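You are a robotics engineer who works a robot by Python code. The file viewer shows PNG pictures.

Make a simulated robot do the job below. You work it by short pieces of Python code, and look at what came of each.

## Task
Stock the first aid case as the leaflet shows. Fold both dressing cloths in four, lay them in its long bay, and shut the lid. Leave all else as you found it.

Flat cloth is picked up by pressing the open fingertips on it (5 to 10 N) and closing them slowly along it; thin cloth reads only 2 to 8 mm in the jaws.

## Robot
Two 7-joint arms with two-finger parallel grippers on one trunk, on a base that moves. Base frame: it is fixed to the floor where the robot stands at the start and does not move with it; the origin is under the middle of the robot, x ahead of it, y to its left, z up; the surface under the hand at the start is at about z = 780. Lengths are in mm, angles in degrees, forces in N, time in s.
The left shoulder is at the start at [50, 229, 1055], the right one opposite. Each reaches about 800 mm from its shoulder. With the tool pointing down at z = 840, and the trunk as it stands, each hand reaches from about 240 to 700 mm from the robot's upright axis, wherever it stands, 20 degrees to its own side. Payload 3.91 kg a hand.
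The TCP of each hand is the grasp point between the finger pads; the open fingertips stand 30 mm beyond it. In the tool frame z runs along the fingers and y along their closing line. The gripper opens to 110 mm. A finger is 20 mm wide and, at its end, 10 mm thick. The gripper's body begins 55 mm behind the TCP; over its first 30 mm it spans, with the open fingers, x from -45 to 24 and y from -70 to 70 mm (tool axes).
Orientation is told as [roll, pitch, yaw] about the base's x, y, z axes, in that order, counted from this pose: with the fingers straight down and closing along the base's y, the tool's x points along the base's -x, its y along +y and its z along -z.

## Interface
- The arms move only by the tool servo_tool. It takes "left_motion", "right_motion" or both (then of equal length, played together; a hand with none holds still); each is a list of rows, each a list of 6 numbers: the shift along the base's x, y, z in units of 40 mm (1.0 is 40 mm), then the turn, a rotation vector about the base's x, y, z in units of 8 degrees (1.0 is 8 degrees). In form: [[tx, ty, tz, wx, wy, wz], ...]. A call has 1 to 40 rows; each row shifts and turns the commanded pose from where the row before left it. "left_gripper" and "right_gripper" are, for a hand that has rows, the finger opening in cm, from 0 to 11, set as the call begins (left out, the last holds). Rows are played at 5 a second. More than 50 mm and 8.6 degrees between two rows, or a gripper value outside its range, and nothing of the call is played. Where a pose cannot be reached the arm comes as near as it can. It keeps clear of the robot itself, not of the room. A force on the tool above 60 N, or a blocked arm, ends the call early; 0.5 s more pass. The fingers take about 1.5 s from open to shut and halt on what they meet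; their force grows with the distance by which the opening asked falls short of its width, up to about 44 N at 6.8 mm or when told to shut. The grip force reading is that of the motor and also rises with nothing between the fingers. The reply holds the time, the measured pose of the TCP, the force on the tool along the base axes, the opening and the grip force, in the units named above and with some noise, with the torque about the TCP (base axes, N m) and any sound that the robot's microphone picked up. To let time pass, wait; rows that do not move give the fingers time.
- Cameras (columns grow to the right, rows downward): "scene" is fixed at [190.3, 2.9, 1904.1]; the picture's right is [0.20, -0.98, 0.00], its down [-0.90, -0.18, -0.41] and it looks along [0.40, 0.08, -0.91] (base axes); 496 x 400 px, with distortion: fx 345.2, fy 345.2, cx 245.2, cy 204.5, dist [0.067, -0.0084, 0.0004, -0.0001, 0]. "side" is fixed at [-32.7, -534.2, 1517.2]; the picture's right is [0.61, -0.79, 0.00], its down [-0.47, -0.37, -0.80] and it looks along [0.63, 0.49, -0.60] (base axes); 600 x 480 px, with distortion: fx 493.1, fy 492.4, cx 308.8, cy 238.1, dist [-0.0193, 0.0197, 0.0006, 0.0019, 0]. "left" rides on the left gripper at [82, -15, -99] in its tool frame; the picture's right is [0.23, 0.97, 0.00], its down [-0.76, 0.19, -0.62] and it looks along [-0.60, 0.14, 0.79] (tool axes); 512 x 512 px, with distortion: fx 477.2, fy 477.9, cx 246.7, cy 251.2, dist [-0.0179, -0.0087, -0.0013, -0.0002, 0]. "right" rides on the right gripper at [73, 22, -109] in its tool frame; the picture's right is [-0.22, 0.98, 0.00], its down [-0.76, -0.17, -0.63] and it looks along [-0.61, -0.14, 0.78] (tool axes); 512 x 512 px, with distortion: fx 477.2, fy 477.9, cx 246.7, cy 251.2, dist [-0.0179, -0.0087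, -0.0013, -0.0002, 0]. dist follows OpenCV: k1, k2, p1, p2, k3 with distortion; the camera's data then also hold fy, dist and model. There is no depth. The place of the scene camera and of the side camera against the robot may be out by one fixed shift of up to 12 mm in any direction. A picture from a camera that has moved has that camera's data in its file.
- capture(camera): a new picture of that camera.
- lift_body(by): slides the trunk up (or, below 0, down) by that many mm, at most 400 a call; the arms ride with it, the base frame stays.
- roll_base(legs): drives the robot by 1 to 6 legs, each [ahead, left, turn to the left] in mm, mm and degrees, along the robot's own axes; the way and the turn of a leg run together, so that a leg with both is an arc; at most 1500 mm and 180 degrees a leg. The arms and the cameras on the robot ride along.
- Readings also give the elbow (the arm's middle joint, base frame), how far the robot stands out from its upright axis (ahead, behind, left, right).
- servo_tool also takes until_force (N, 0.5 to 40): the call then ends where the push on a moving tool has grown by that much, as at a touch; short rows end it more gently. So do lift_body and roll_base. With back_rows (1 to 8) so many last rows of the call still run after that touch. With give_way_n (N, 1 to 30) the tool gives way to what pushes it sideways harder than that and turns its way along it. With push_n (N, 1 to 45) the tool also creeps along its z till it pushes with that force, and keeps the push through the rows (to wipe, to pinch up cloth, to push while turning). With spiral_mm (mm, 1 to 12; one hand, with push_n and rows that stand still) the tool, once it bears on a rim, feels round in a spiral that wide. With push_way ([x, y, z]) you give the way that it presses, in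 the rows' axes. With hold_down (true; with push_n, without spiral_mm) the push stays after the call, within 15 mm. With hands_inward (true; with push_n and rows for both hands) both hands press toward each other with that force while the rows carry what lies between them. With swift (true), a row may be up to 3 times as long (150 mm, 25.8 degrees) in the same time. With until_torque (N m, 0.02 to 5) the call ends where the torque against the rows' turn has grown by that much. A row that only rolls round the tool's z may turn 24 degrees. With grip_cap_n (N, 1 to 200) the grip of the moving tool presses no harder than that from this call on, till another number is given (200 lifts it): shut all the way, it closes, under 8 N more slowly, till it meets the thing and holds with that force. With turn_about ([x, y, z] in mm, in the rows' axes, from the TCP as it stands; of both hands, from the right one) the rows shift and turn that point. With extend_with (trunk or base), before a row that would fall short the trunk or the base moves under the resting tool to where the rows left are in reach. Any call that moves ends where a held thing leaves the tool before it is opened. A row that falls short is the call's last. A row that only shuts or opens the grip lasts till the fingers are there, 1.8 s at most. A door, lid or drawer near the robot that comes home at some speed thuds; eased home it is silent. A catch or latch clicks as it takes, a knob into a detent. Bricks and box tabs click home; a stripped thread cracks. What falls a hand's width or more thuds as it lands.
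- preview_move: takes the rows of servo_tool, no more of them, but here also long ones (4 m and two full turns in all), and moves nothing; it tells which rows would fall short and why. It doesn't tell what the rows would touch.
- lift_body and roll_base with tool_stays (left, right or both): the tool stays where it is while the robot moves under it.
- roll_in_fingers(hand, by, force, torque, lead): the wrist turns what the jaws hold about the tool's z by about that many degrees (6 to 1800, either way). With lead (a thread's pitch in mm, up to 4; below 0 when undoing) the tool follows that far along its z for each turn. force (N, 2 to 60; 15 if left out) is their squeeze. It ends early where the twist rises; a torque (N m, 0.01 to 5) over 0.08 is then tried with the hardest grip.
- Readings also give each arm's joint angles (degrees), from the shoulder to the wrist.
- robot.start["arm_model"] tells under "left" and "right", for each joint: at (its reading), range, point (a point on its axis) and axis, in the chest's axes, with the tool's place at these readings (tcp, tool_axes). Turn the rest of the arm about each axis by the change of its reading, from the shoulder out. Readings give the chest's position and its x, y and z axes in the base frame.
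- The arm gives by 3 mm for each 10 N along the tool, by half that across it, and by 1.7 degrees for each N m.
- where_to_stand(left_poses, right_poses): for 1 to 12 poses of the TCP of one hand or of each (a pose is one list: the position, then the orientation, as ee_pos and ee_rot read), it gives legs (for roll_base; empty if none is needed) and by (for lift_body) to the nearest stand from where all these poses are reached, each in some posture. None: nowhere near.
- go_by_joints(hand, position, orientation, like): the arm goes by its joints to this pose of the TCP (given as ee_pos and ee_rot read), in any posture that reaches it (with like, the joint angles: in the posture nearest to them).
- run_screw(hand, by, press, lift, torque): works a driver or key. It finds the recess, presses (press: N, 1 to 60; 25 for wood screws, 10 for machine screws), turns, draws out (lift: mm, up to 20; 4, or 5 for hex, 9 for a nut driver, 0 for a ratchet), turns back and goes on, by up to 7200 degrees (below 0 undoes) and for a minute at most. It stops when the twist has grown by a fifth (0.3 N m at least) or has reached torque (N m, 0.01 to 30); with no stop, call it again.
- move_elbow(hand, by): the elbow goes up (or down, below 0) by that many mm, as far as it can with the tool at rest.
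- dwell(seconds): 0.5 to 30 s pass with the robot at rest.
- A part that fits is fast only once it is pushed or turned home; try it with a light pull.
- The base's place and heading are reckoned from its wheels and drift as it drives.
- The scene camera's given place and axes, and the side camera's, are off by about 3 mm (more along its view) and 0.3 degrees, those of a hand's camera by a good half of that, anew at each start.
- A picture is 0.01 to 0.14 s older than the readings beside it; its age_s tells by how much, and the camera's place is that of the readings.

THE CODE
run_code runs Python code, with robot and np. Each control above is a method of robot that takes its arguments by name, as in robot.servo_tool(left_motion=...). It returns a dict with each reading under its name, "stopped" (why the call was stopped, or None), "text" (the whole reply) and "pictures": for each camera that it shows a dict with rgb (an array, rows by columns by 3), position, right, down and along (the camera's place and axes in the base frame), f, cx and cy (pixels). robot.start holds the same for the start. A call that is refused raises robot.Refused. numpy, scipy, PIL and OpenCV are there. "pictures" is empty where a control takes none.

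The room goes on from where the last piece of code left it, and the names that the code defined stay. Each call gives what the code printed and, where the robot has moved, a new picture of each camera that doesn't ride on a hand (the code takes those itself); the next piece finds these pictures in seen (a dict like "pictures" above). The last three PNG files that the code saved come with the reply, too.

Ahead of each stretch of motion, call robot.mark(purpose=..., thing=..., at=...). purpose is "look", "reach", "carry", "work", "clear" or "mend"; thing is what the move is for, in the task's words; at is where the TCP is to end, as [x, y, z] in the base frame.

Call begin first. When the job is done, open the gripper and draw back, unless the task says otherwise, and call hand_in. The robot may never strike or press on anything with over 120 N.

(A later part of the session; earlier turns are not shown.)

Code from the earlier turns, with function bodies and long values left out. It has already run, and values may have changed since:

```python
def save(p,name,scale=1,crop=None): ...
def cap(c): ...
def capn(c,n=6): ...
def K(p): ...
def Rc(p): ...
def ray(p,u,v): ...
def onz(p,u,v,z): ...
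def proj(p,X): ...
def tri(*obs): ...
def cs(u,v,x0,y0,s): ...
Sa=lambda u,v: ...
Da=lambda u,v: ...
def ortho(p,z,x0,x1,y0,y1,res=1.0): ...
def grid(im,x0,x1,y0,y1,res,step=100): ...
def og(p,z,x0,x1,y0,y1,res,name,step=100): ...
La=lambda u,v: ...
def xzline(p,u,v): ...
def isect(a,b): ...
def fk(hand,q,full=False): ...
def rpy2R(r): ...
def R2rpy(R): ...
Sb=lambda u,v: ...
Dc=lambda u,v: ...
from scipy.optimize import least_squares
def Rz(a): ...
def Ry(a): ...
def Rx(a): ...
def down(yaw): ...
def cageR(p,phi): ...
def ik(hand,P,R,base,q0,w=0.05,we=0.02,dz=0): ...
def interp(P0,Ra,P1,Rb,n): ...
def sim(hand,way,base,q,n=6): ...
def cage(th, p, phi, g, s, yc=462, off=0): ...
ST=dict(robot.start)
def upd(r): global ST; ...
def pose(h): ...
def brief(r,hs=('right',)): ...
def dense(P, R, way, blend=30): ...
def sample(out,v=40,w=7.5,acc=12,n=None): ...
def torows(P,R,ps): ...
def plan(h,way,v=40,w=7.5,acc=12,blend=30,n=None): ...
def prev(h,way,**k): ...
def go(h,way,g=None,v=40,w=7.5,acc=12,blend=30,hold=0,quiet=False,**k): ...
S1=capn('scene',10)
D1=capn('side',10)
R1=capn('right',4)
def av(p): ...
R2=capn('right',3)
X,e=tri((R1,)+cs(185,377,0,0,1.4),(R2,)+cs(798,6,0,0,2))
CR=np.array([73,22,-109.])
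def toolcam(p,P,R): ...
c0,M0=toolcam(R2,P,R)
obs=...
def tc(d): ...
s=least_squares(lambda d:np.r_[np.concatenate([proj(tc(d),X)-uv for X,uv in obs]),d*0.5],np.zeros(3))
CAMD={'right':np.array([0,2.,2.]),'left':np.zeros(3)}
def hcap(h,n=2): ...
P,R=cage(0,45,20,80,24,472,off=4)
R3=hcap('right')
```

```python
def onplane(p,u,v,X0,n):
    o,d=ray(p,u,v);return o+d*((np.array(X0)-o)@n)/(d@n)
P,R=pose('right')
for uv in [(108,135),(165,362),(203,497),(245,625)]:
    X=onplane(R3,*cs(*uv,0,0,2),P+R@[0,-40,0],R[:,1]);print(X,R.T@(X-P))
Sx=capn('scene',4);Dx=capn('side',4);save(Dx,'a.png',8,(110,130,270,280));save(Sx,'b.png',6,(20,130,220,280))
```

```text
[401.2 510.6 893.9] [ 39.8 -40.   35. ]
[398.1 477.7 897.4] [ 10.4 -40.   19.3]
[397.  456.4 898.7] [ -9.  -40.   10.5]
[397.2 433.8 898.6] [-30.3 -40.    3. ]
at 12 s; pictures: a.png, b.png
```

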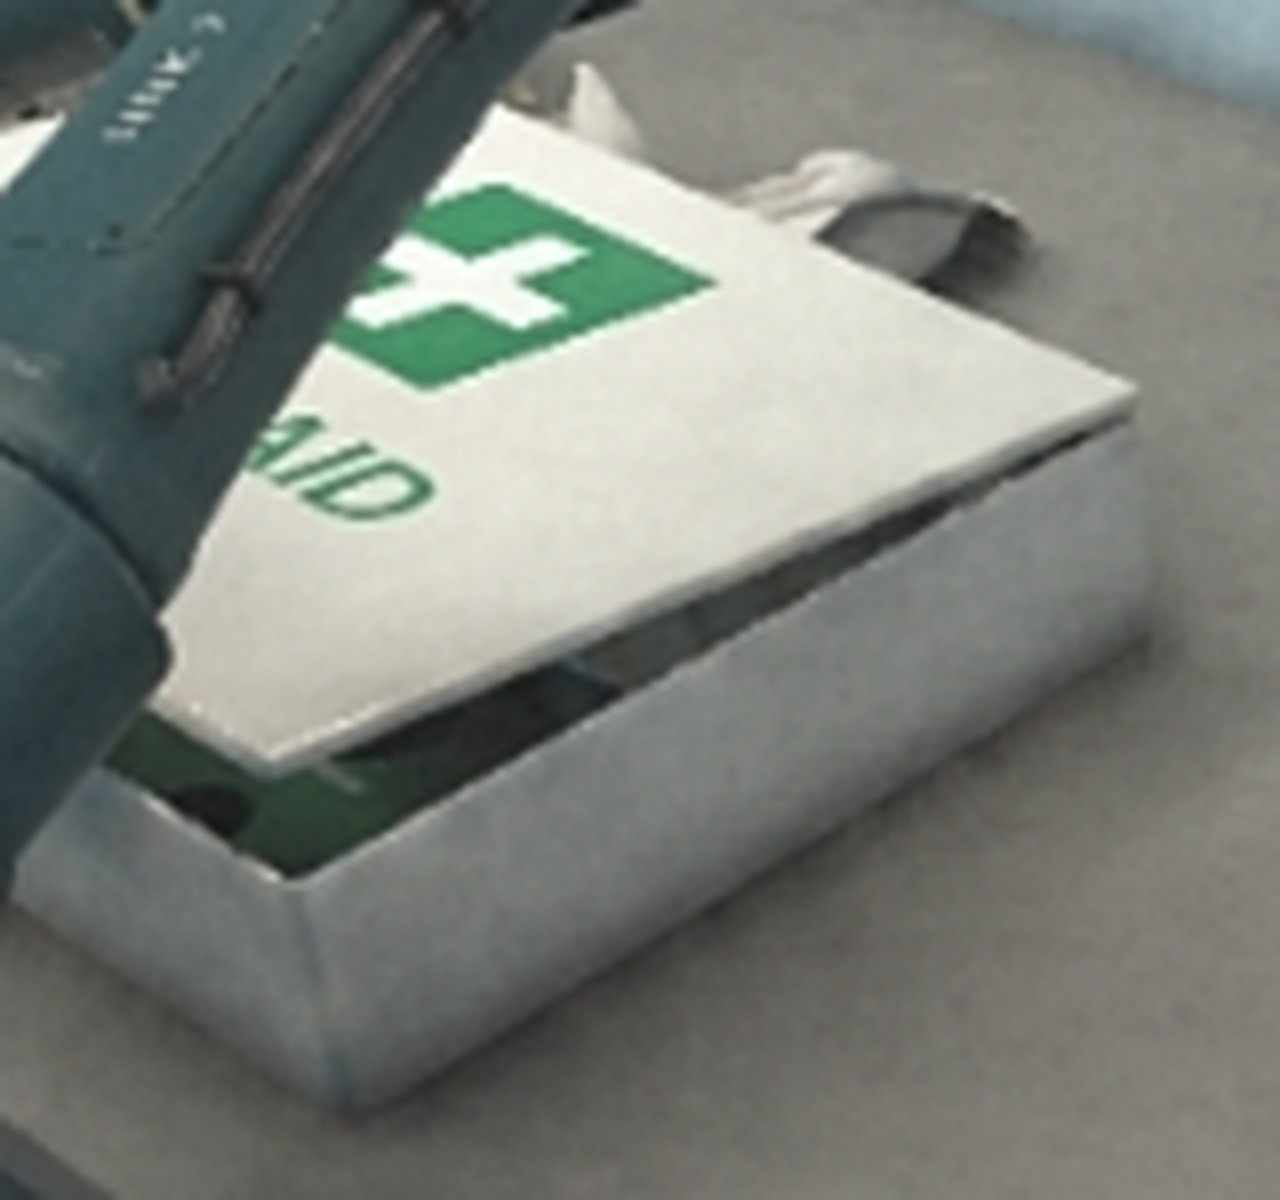

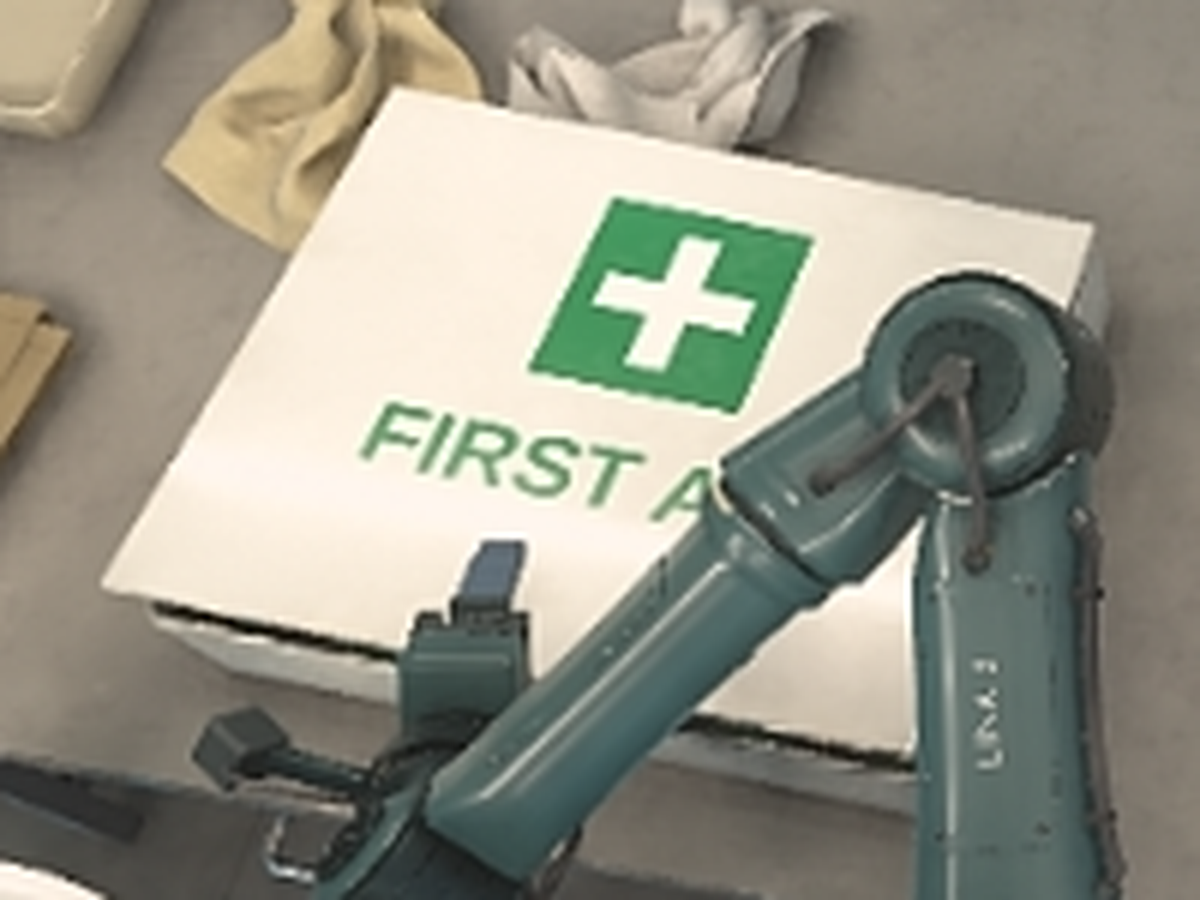

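```python
HX,HZ,RT=748,867,352
way=[cage(th,np.interp(th,[6,50],[45,42]),np.interp(th,[6,20,50],[20,22,36]),80,np.interp(th,[6,50],[24,32]),472) for th in range(10,51,5)]
robot.mark(purpose='work',thing='first aid case lid',at=way[-1][0].tolist())
r=go('right',way,v=28,acc=8)
print(r['right_elbow'],r['chest position'])
R4=hcap('right');save(R4,'a.png',2)
Sx=capn('scene',4);Dx=capn('side',4);save(Dx,'b.png',5,(60,30,300,280));save(Sx,'c.png',5,(0,100,240,300))
```

```text
t=15.0 stop=None | right [ 548.7  454.6 1163.2] [ 54.1  22.8 -62.1] F[-0.5 -0.4 -0.9] gap 80.1 grip 0.8 q[ 121   40  -83  115 -106   74    0]
   right joints allow a turn about the tool's z of: [190.0, -170.0]
[492.0, 61.1, 1186.1] [80.1, 326.4, 1054.9]
at 15 s; pictures: scene, side, a.png, b.png, c.png
```

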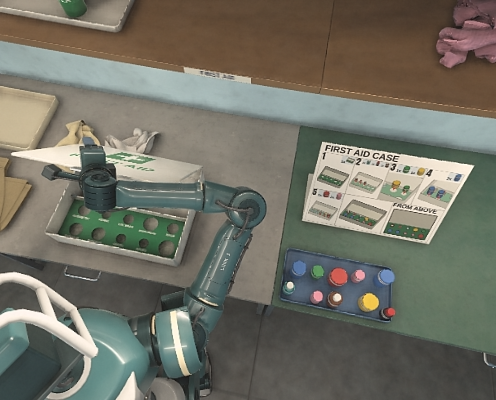

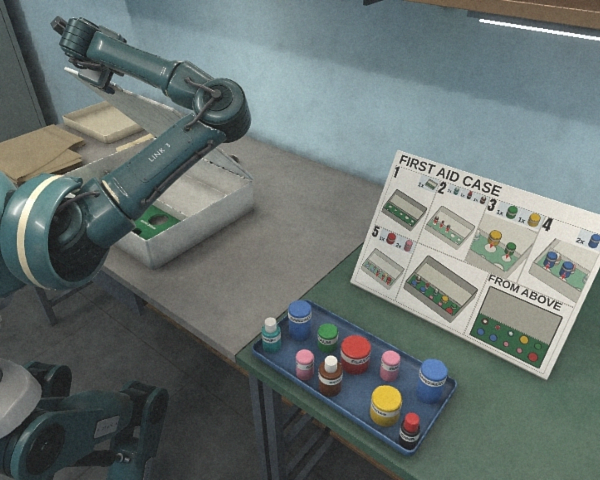

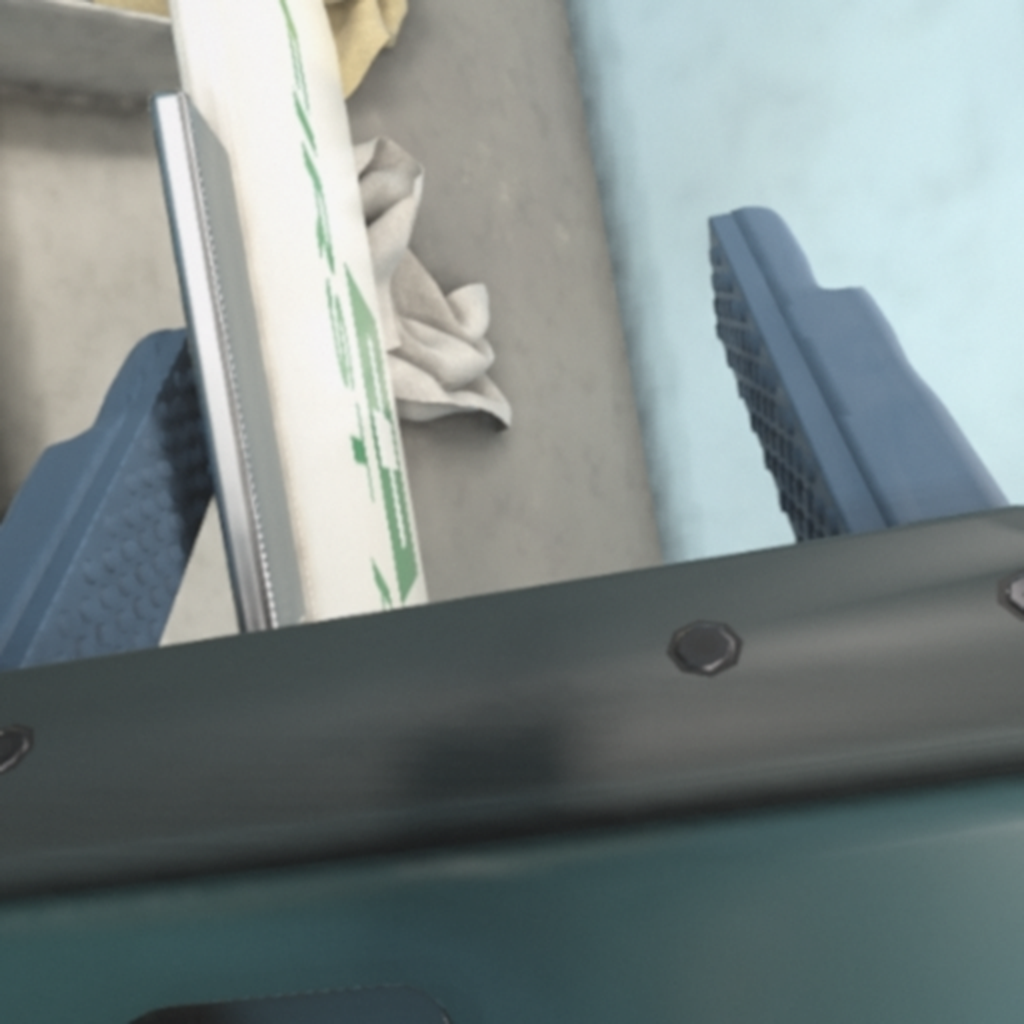

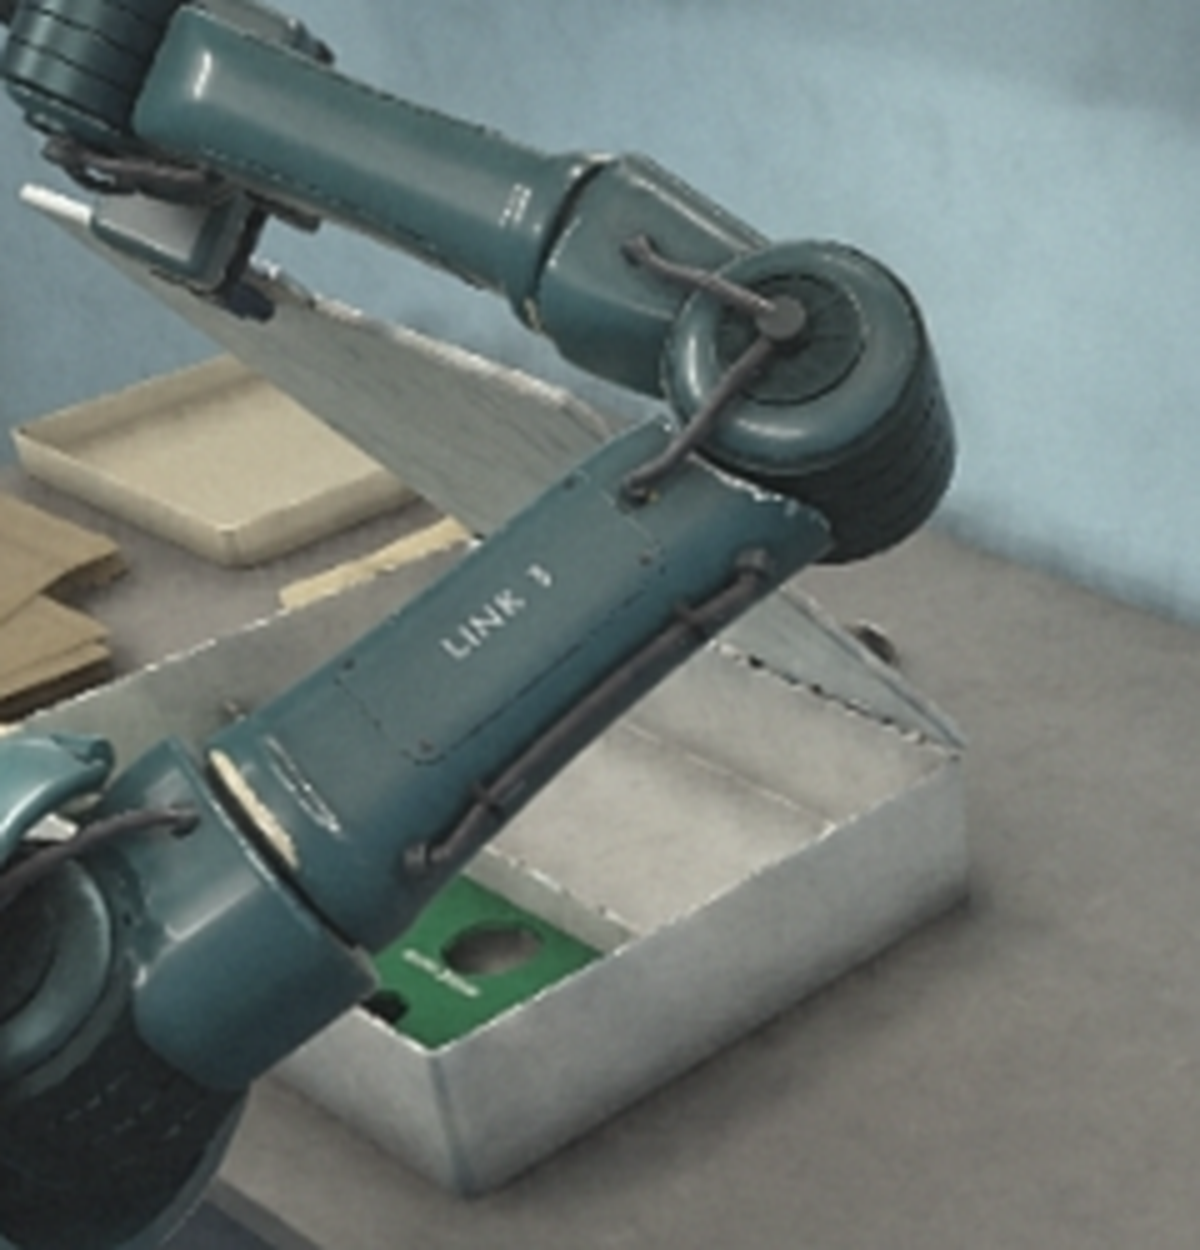

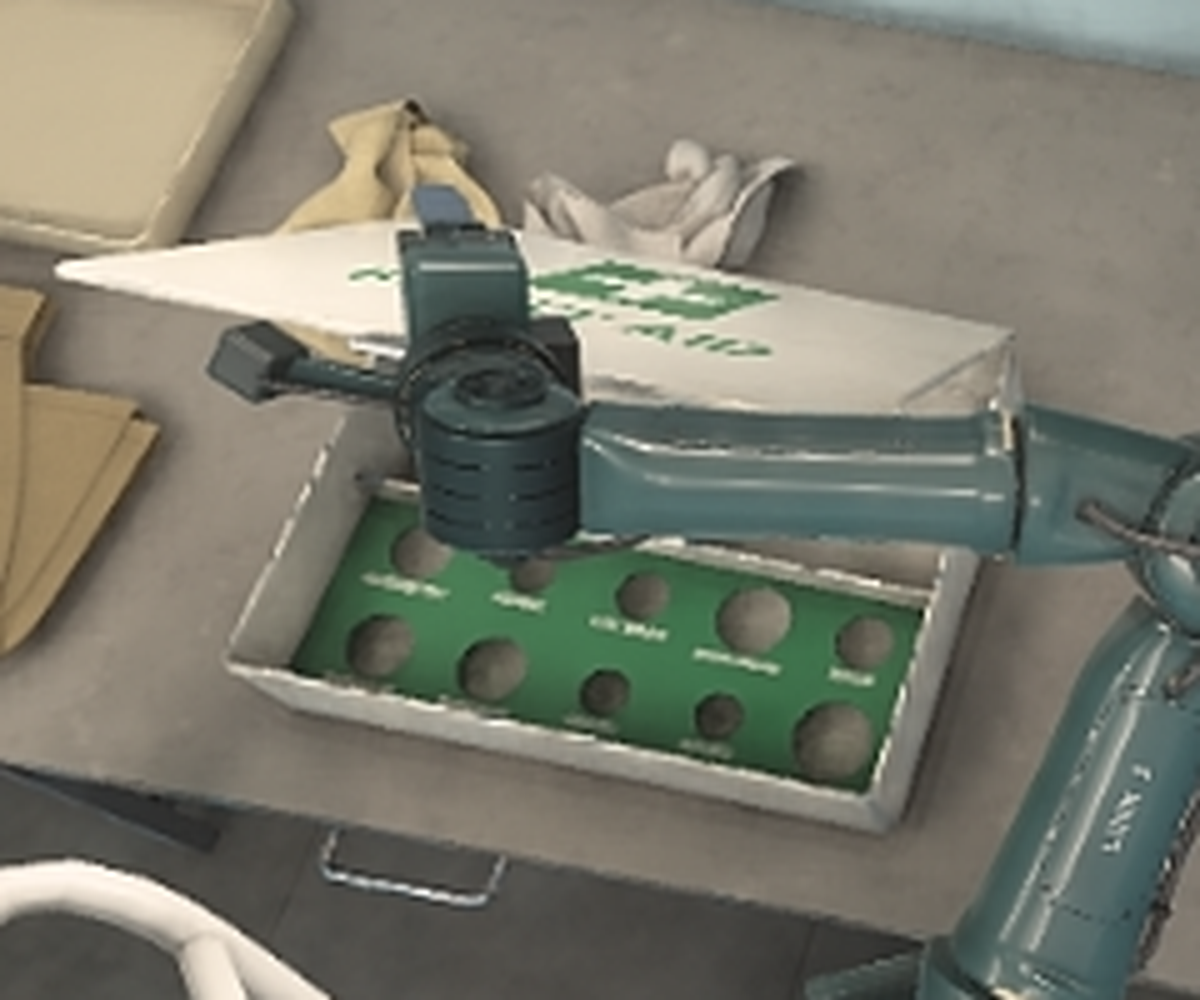

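```python
for nm,p,uvs in [('closed',R2,[(197,152),(207,148),(318,136)]),('5deg',R3,[(105,128),(120,120),(263,110)]),('50',R4,[(152,98),(183,93),(228,152)])]:
    q=dict(p)
    if nm=='closed': q['position']=np.array(p['position'])+cageR(45,20)@CAMD['right']
    print(nm,[onplane(q,*cs(u,v,0,0,2),[0,510,0],np.array([0,1.,0])) for u,v in uvs])
Sc=lambda u,v:(Sx,)+cs(u,v,0,100,5);Db=lambda u,v:(Dx,)+cs(u,v,60,30,5)
print('lid corner L',tri(Sc(57,268),Db(22,188)),'hinge R',tri(Sc(1013,335),Db(963,745)),'rim FR',tri(Sc(868,797),Db(440,1052)))
def lidway(ths,g=46):
    out=[]
    for th in ths:
        p=np.interp(th,[50,80,105],[42,39,38]);phi=np.interp(th,[50,85],[36,50]);al=np.radians(max(th-p,1))
        s=min(np.interp(th,[50,85],[32,52]),(g-5*np.cos(al))/np.sin(al)-4)
        out.append(cage(th,p,phi,g,s,474))
    return out
way=lidway(range(55,111,5))
for th,(P,R) in zip(range(55,111,5),way): print(th,P,'wrist',P-190*R[:,2],'cam',P+R@CR)
prev('right',way,v=28,acc=8);
```

```text
closed [array([393.6, 510. , 869.7]), array([393.8, 510. , 873.4]), array([421.3, 510. , 864.7])]
5deg [array([396.4, 510. , 906.6]), array([396.6, 510. , 912. ]), array([421.9, 510. , 903.1])]
50 [array([ 530. ,  510. , 1134.9]), array([ 533.6,  510. , 1137.5]), array([ 550. ,  510. , 1117.2])]
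lid corner L (array([ 550.8,  679.7, 1135.4]), [1.6, 1.6]) hinge R (array([751.6, 264.2, 877.6]), [2.2, 2.2]) rim FR (array([424.1, 271.9, 870. ]), [3.5, 3.5])
55 [ 559.   455.5 1163.8] wrist [ 446.9  338.6 1263. ] cam [ 475.6  445.9 1266.9]
60 [ 583.8  454.7 1175.8] wrist [ 473.9  332.6 1271.3] cam [ 499.8  440.6 1278. ]
65 [ 609.3  453.9 1185.6] wrist [ 501.9  326.8 1277.3] cam [ 524.8  435.2 1286.6]
70 [ 635.4  453.2 1192.9] wrist [ 530.7  321.2 1280.8] cam [ 550.6  430.  1292.8]
75 [ 661.9  452.4 1197.9] wrist [ 560.   315.7 1281.8] cam [ 576.9  424.7 1296.4]
80 [ 688.5  451.7 1200.4] wrist [ 589.7  310.5 1280.4] cam [ 603.5  419.5 1297.6]
85 [ 715.3  451.  1200.7] wrist [ 620.1  305.5 1277.2] cam [ 630.9  414.4 1296.8]
90 [ 741.3  451.  1202.9] wrist [ 645.8  305.5 1279.1] cam [ 656.6  414.4 1298.7]
95 [ 767.7  451.  1204.8] wrist [ 672.   305.5 1280.7] cam [ 682.6  414.4 1300.3]
100 [ 794.3  451.  1203.6] wrist [ 698.3  305.5 1279.1] cam [ 708.9  414.4 1298.8]
105 [ 820.7  451.  1199.4] wrist [ 724.4  305.5 1274.6] cam [ 734.9  414.4 1294.3]
110 [ 846.7  451.  1192.3] wrist [ 750.5  305.5 1267.5] cam [ 761.   414.4 1287.2]
15 every row is in reach
at 15 s; pictures: scene, side
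```

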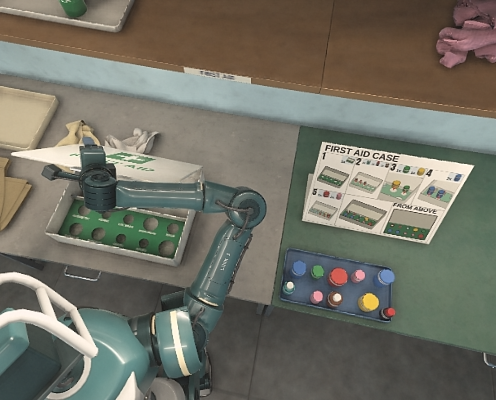

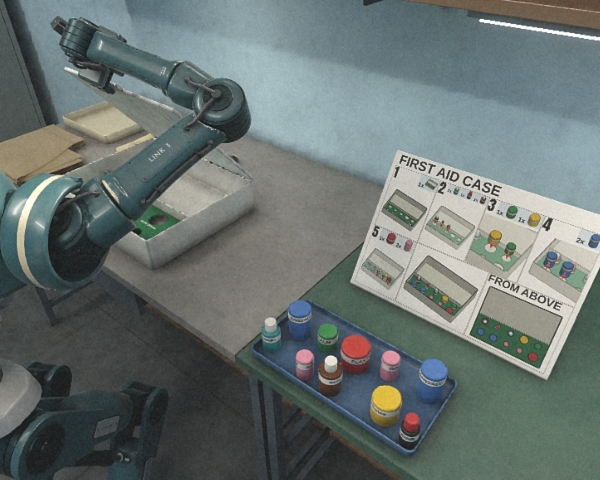

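```python
RT=350
def lidway(ths,g=54,slack=4):
    out=[]
    for th in ths:
        p=np.interp(th,[50,80,100],[42,38,35]);phi=np.interp(th,[50,85,100],[36,49,55]);al=np.radians(max(th-p,1))
        s=min(np.interp(th,[50,88],[32,56]),(g-5*np.cos(al))/np.sin(al)-slack)
        out.append(cage(th,p,phi,g,s,np.interp(th,[50,85],[474,484])))
    return out
way=lidway([55,60,65,70,75,80,85,88])
robot.mark(purpose='work',thing='first aid case lid',at=way[-1][0].tolist())
r=go('right',way,g=54,v=26,acc=7)
print(r['right_elbow'],r['chest position'])
R5=hcap('right');save(R5,'a.png',2)
Sx=capn('scene',4);Dx=capn('side',4);save(Dx,'b.png',4,(60,0,340,280));save(Sx,'c.png',5,(0,40,260,300))
```

```text
t=17.8 stop=None | right [ 732.1  461.1 1198.5] [ 64.9  27.4 -45.6] F[ 0.2  0.1 -0.1] gap 54.1 grip 0.0 q[108  39 -78  78 -93  49 -47]
   right joints allow a turn about the tool's z of: [220.0, -120.0]
[513.0, 73.9, 1137.0] [80.2, 326.5, 1054.7]
at 18 s; pictures: scene, side, a.png, b.png, c.png
```

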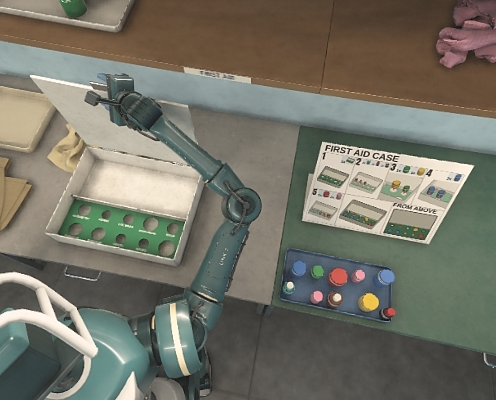

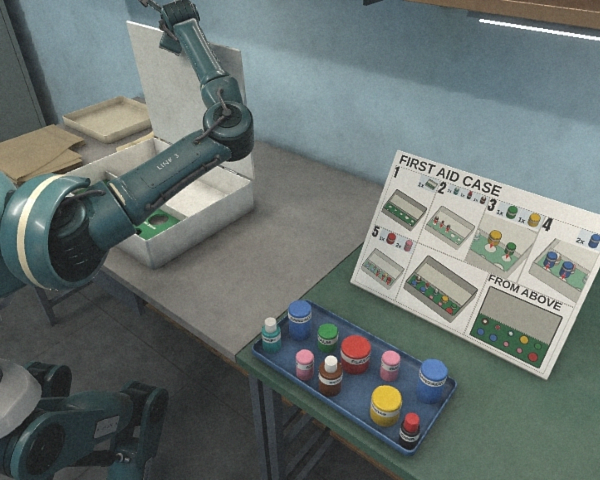

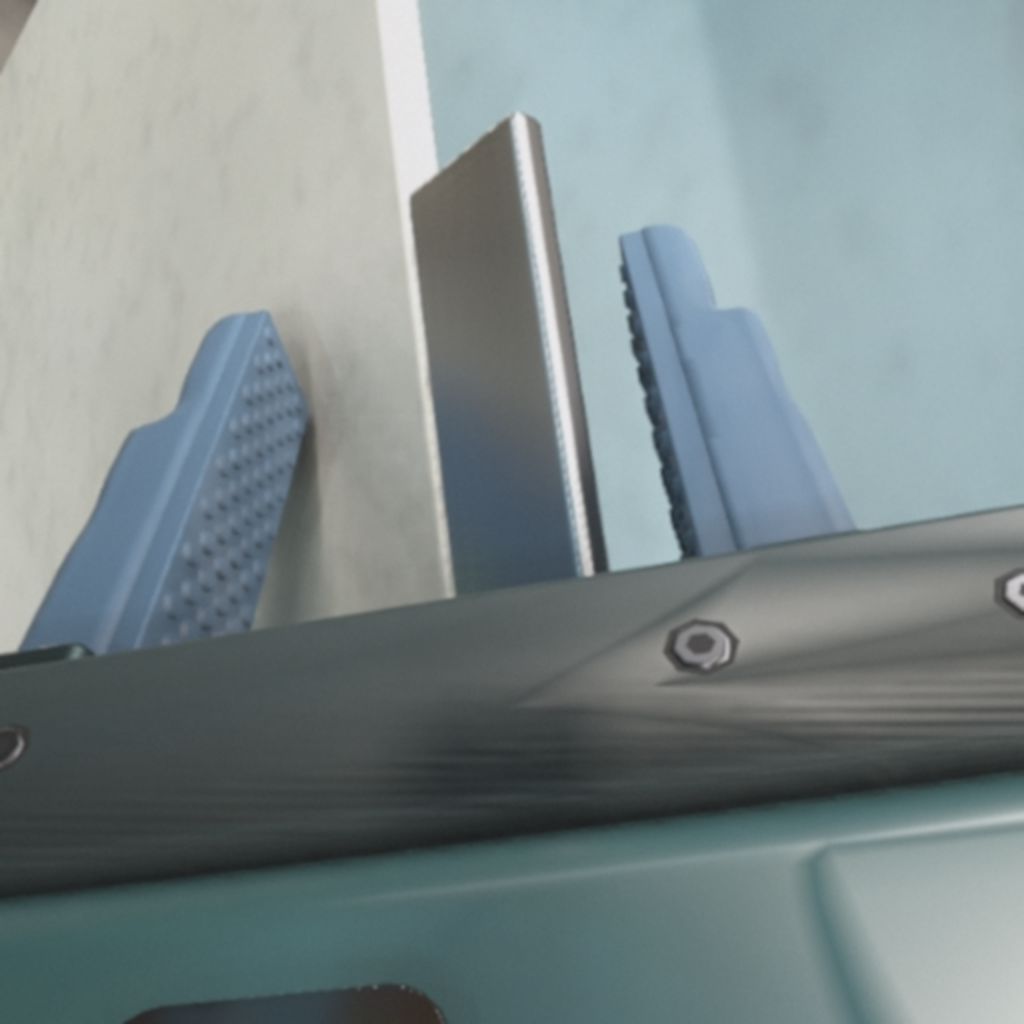

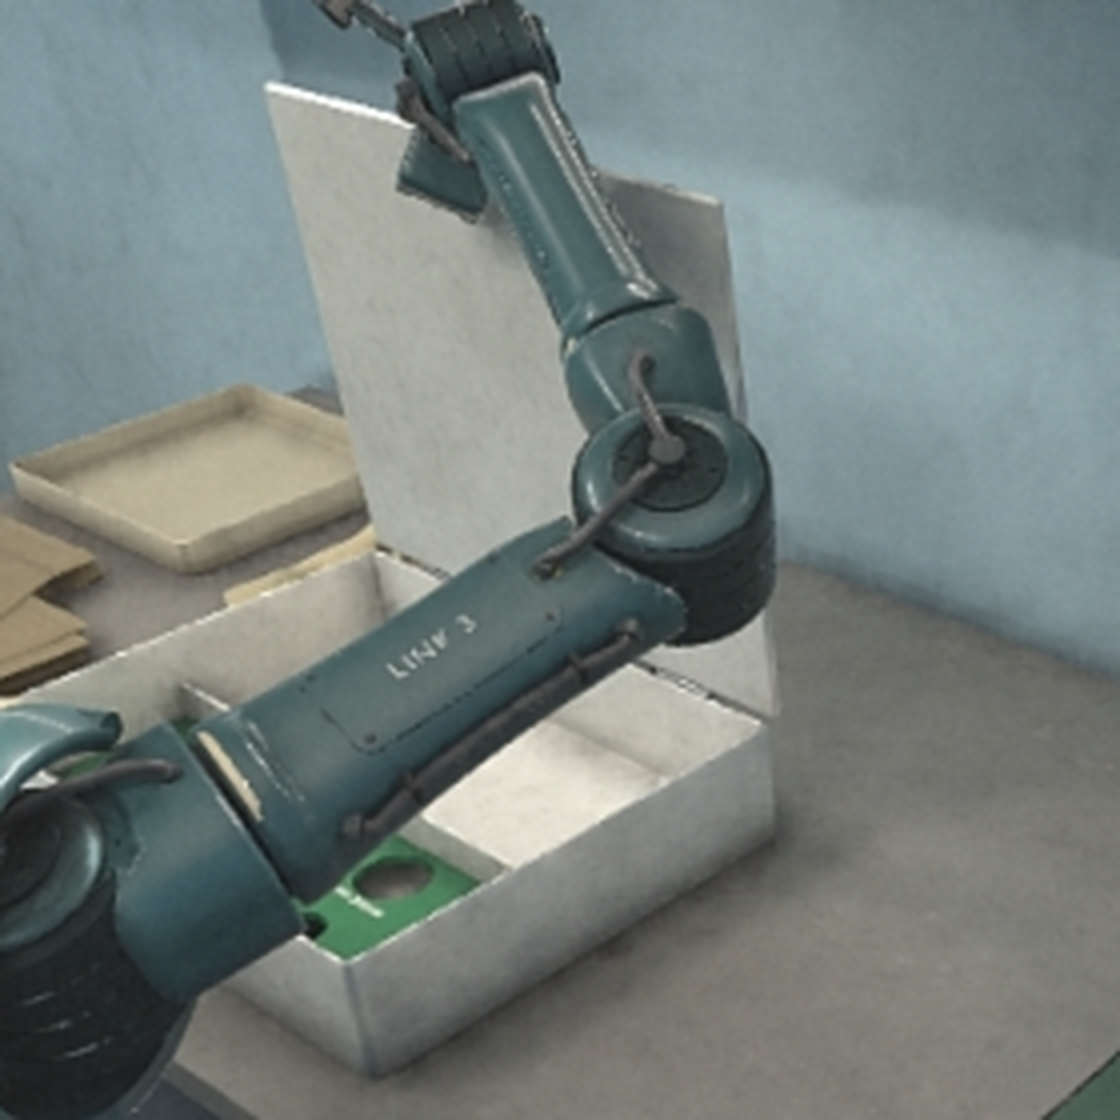

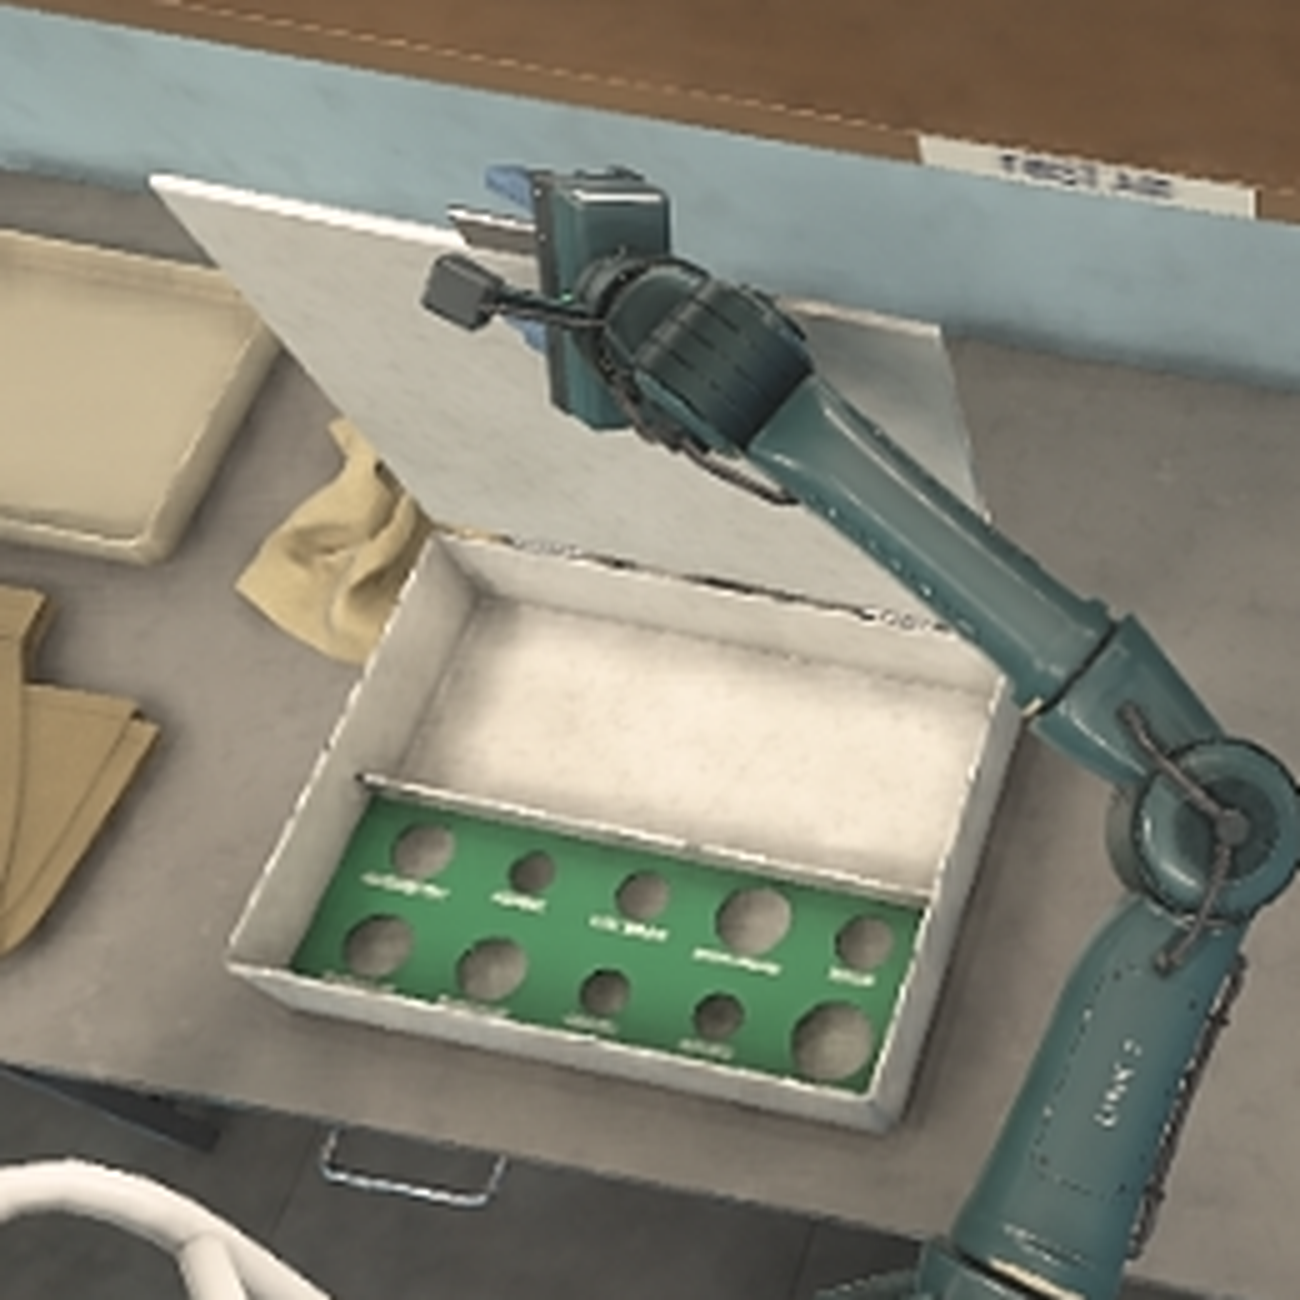

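```python
def tabinfo(p,uvs,y=508):
    for u,v in uvs:
        X=onplane(p,*cs(u,v,0,0,2),[0,y,0],np.array([0,1.,0]));print(X,'tool',p['R'].T@(X-p['P']),'R',np.hypot(X[0]-HX,X[2]-HZ).round(1),'th',np.degrees(np.arctan2(X[2]-HZ,HX-X[0])).round(1))
tabinfo(R5,[(512,115),(538,122),(411,198)])
way=lidway([92,96,100],slack=1)
robot.mark(purpose='work',thing='first aid case lid',at=way[-1][0].tolist())
r=go('right',way,v=10,acc=5,until_force=6)
R6=hcap('right');save(R6,'a.png',2)
```

```text
[ 743.2  508.  1210.1] tool [28.1 15.9 37.6] R 343.1 th 89.2
[ 747.8  508.  1211. ] tool [25.7 19.3 39.6] R 344.0 th 90.0
[ 744.5  508.  1185.1] tool [15.9 -3.4 47.6] R 318.1 th 89.4
t=21.4 stop=None | right [ 794.   459.5 1193.6] [ 67.6  28.2 -41.1] F[0.3 0.2 0.8] gap 54.1 grip 0.4 q[103  34 -72  60 -83  47 -70]
   right joints allow a turn about the tool's z of: [280.0, -100.0]
at 21 s; pictures: scene, side, a.png
```

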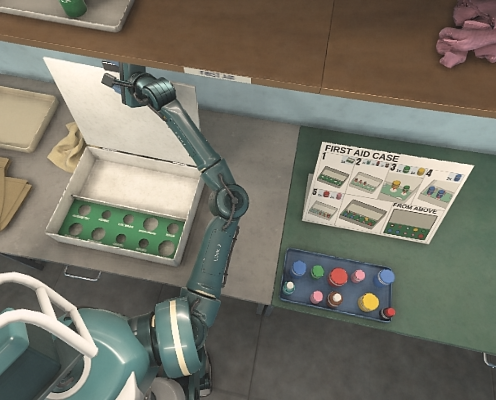

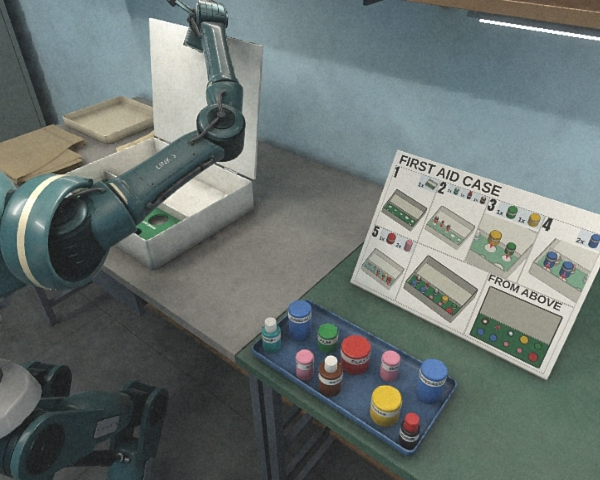

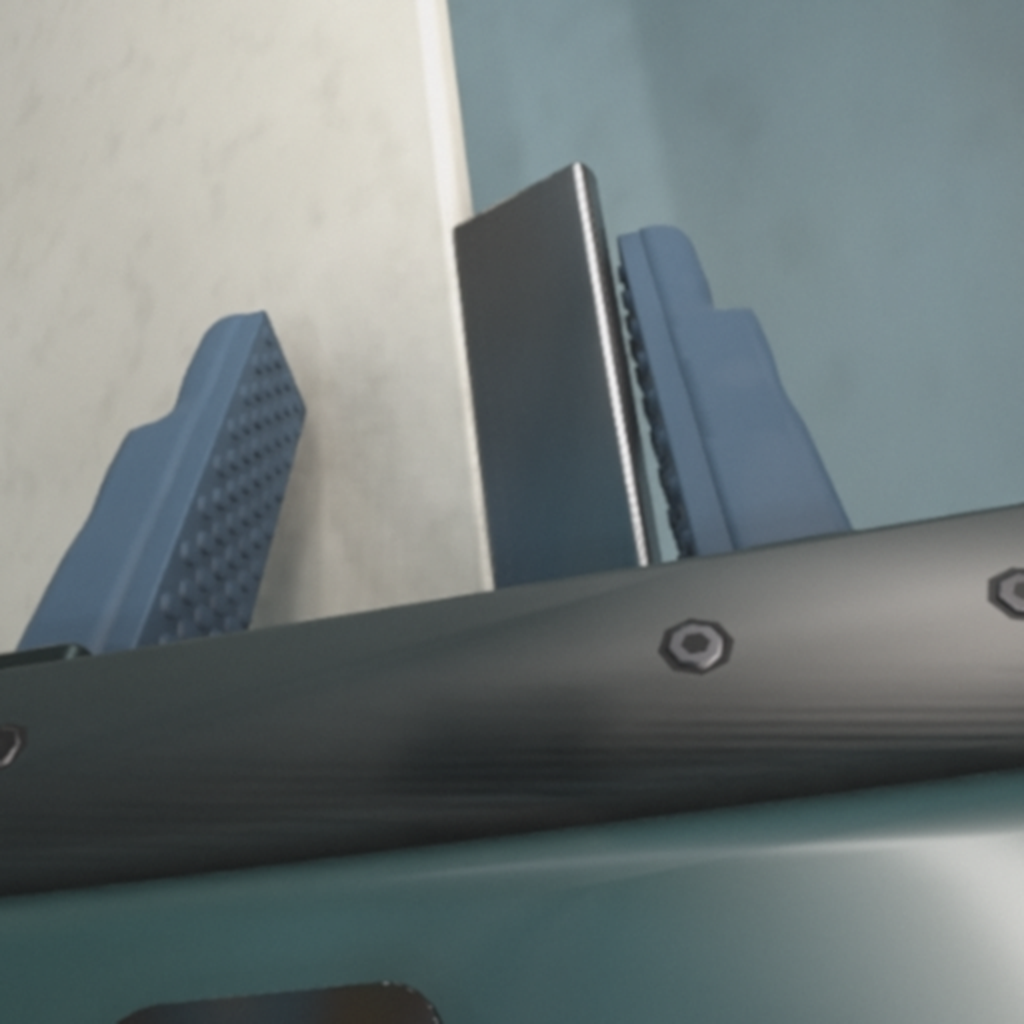

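```python
tabinfo(R6,[(570,166),(594,175),(455,230)])
way=lidway([103,106,109],slack=0)
prev('right',way,v=6,acc=4)
robot.mark(purpose='work',thing='first aid case lid',at=way[-1][0].tolist())
r=go('right',way,v=5,acc=4,until_force=3)
R7=hcap('right');save(R7,'a.png',2)
```

```text
[ 820.5  508.  1203.2] tool [15.1 23.2 48.8] R 343.9 th 102.2
[ 825.7  508.  1203.9] tool [11.9 26.8 51. ] R 345.8 th 103.0
[ 816.9  508.  1179.3] tool [ 6.1  1.6 55.2] R 319.8 th 102.4
9 every row is in reach
t=22.6 stop=stopped in row 3 (right hand): the force on the tool changed by as much as was asked; the commanded pose now lies on the row's line, as far along as the tool got | right [ 798.2  458.3 1192.5] [ 68.4  28.4 -40.2] F[-0.7  0.   0. ] gap 54.1 grip 0.1 q[102  33 -71  58 -82  47 -72]
   right joints allow a turn about the tool's z of: [250.0, -100.0]
   stopped in row 3 (right hand): the force on the tool changed by as much as was asked; the commanded pose now lies on the row's line, as far along as the tool got
at 23 s; pictures: scene, side, a.png
```

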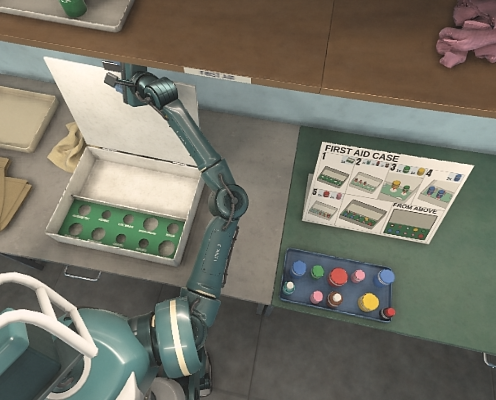

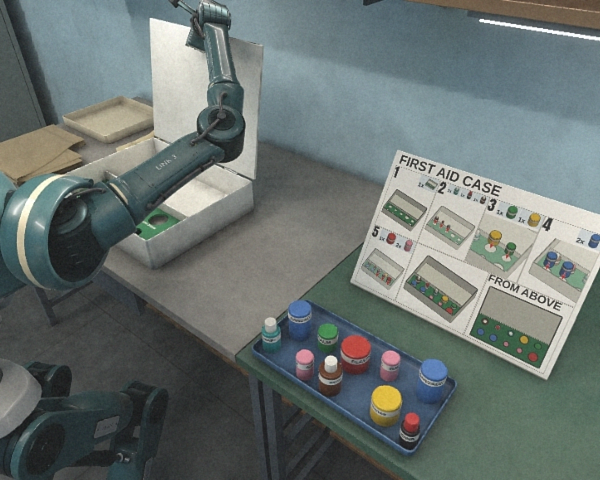

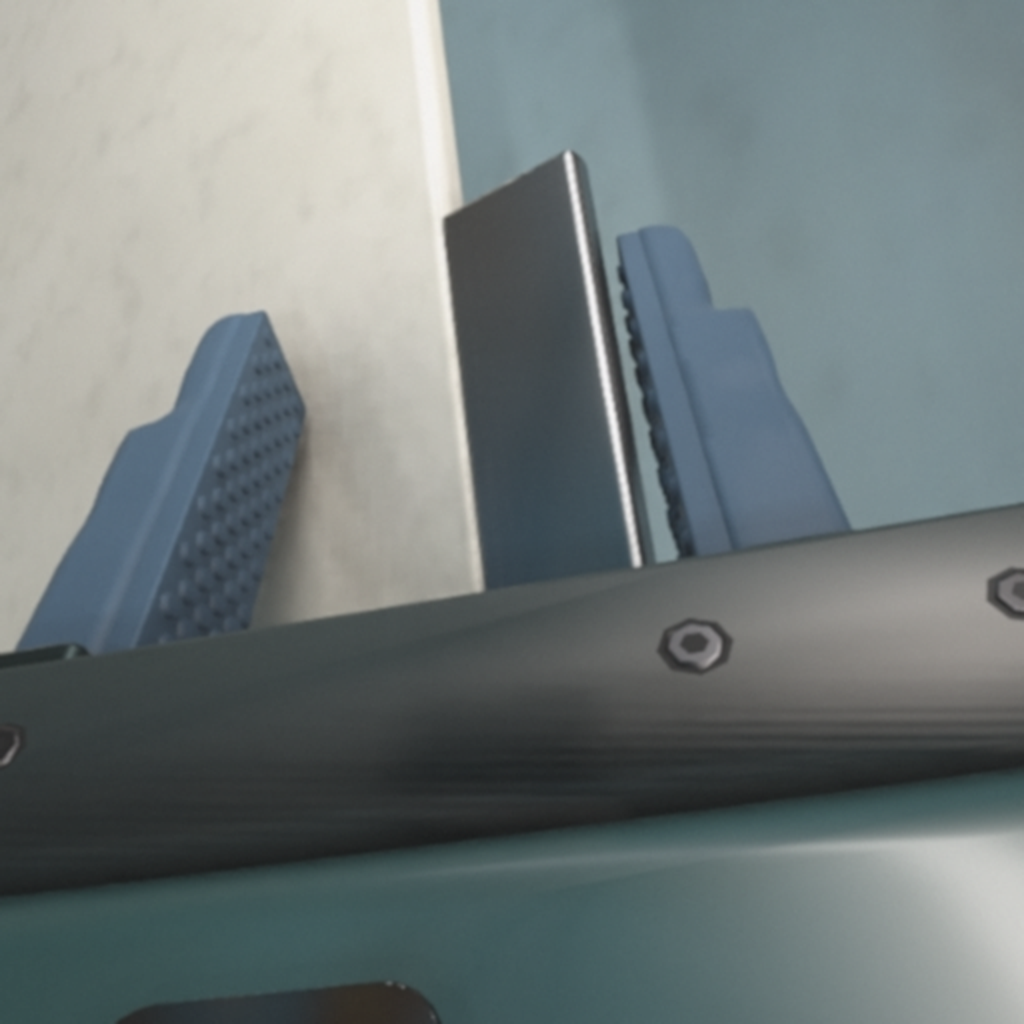

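```python
LIDPOSE=pose('right');tabinfo(R7,[(562,154),(586,163),(445,218)])
sp=dict(blueL=(237,216),green=(386,245),red=(553,288),pinkB=(722,278),blueR=(937,292),teal=(162,359),pinkF=(385,446),brown=(538,459),yellow=(805,493),black=(970,572))
dp=dict(blueL=(300,115),green=(441,230),red=(581,305),pinkB=(754,361),blueR=(970,420),teal=(152,183),pinkF=(325,352),brown=(456,373),yellow=(733,561),black=(861,666))
wpx=dict(blueL=(113,117),green=(102,104),red=(149,152),pinkB=(93,96),blueR=(133,141),teal=(60,96),pinkF=(91,93),brown=(65,121),yellow=(152,160),black=(71,103))
bot=dict(blueL=279,green=338,red=446,pinkB=481,blueR=592,teal=340,pinkF=476,brown=556,yellow=708,black=822)
IT={}
for k in sp:
    X,e=tri((S1,)+cs(*sp[k],270,240,8),(D1,)+cs(*dp[k],240,285,5));IT[k]=X
    dep=(X-D1['position'])@D1['along'];o,d=ray(D1,*cs(*dp[k],240,285,5))
    print(k,X,e,'diam',np.array(wpx[k])/5*dep/493.1*(d@np.array([D1['along']]).T)[0]**0.0)
S3=capn('scene',10);D3=capn('side',8)
og(S3,812,400,780,240,720,0.4,'a.png',50)
save(D3,'b.png',10,(110,180,230,280))
save(D3,'c.png',7,(455,270,575,380))
```

```text
[ 821.6  508.  1203.3] tool [17.6 22.1 48.4] R 344.3 th 102.4
[ 826.7  508.  1204.1] tool [14.6 25.6 50.5] R 346.1 th 103.1
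[ 817.5  508.  1179.8] tool [ 9.2  0.5 54. ] R 320.4 th 102.5
blueL [ 480.  -110.   853.8] [2.6, 2.6] diam [42.6 44.1]
green [ 487.7 -171.5  825.3] [2.2, 2.2] diam [38.1 38.9]
red [ 482.9 -235.7  832.7] [3.2, 3.2] diam [53.3 54.4]
pinkB [ 499.1 -298.1  833.4] [2.4, 2.4] diam [32.5 33.6]
blueR [ 506.2 -372.9  851.3] [3.8, 3.8] diam [44.2 46.8]
teal [420.  -89.2 853.5] [2.0, 2.0] diam [22.  35.1]
pinkF [ 409.3 -177.9  834.5] [2.4, 2.4] diam [31.9 32.6]
brown [ 412.4 -230.   858.5] [3.7, 3.7] diam [21.8 40.5]
yellow [ 425.4 -333.5  830.5] [2.6, 2.6] diam [49.3 51.9]
black [ 406.6 -388.   845.5] [2.8, 2.8] diam [21.7 31.4]
at 23 s; pictures: a.png, b.png, c.png
```

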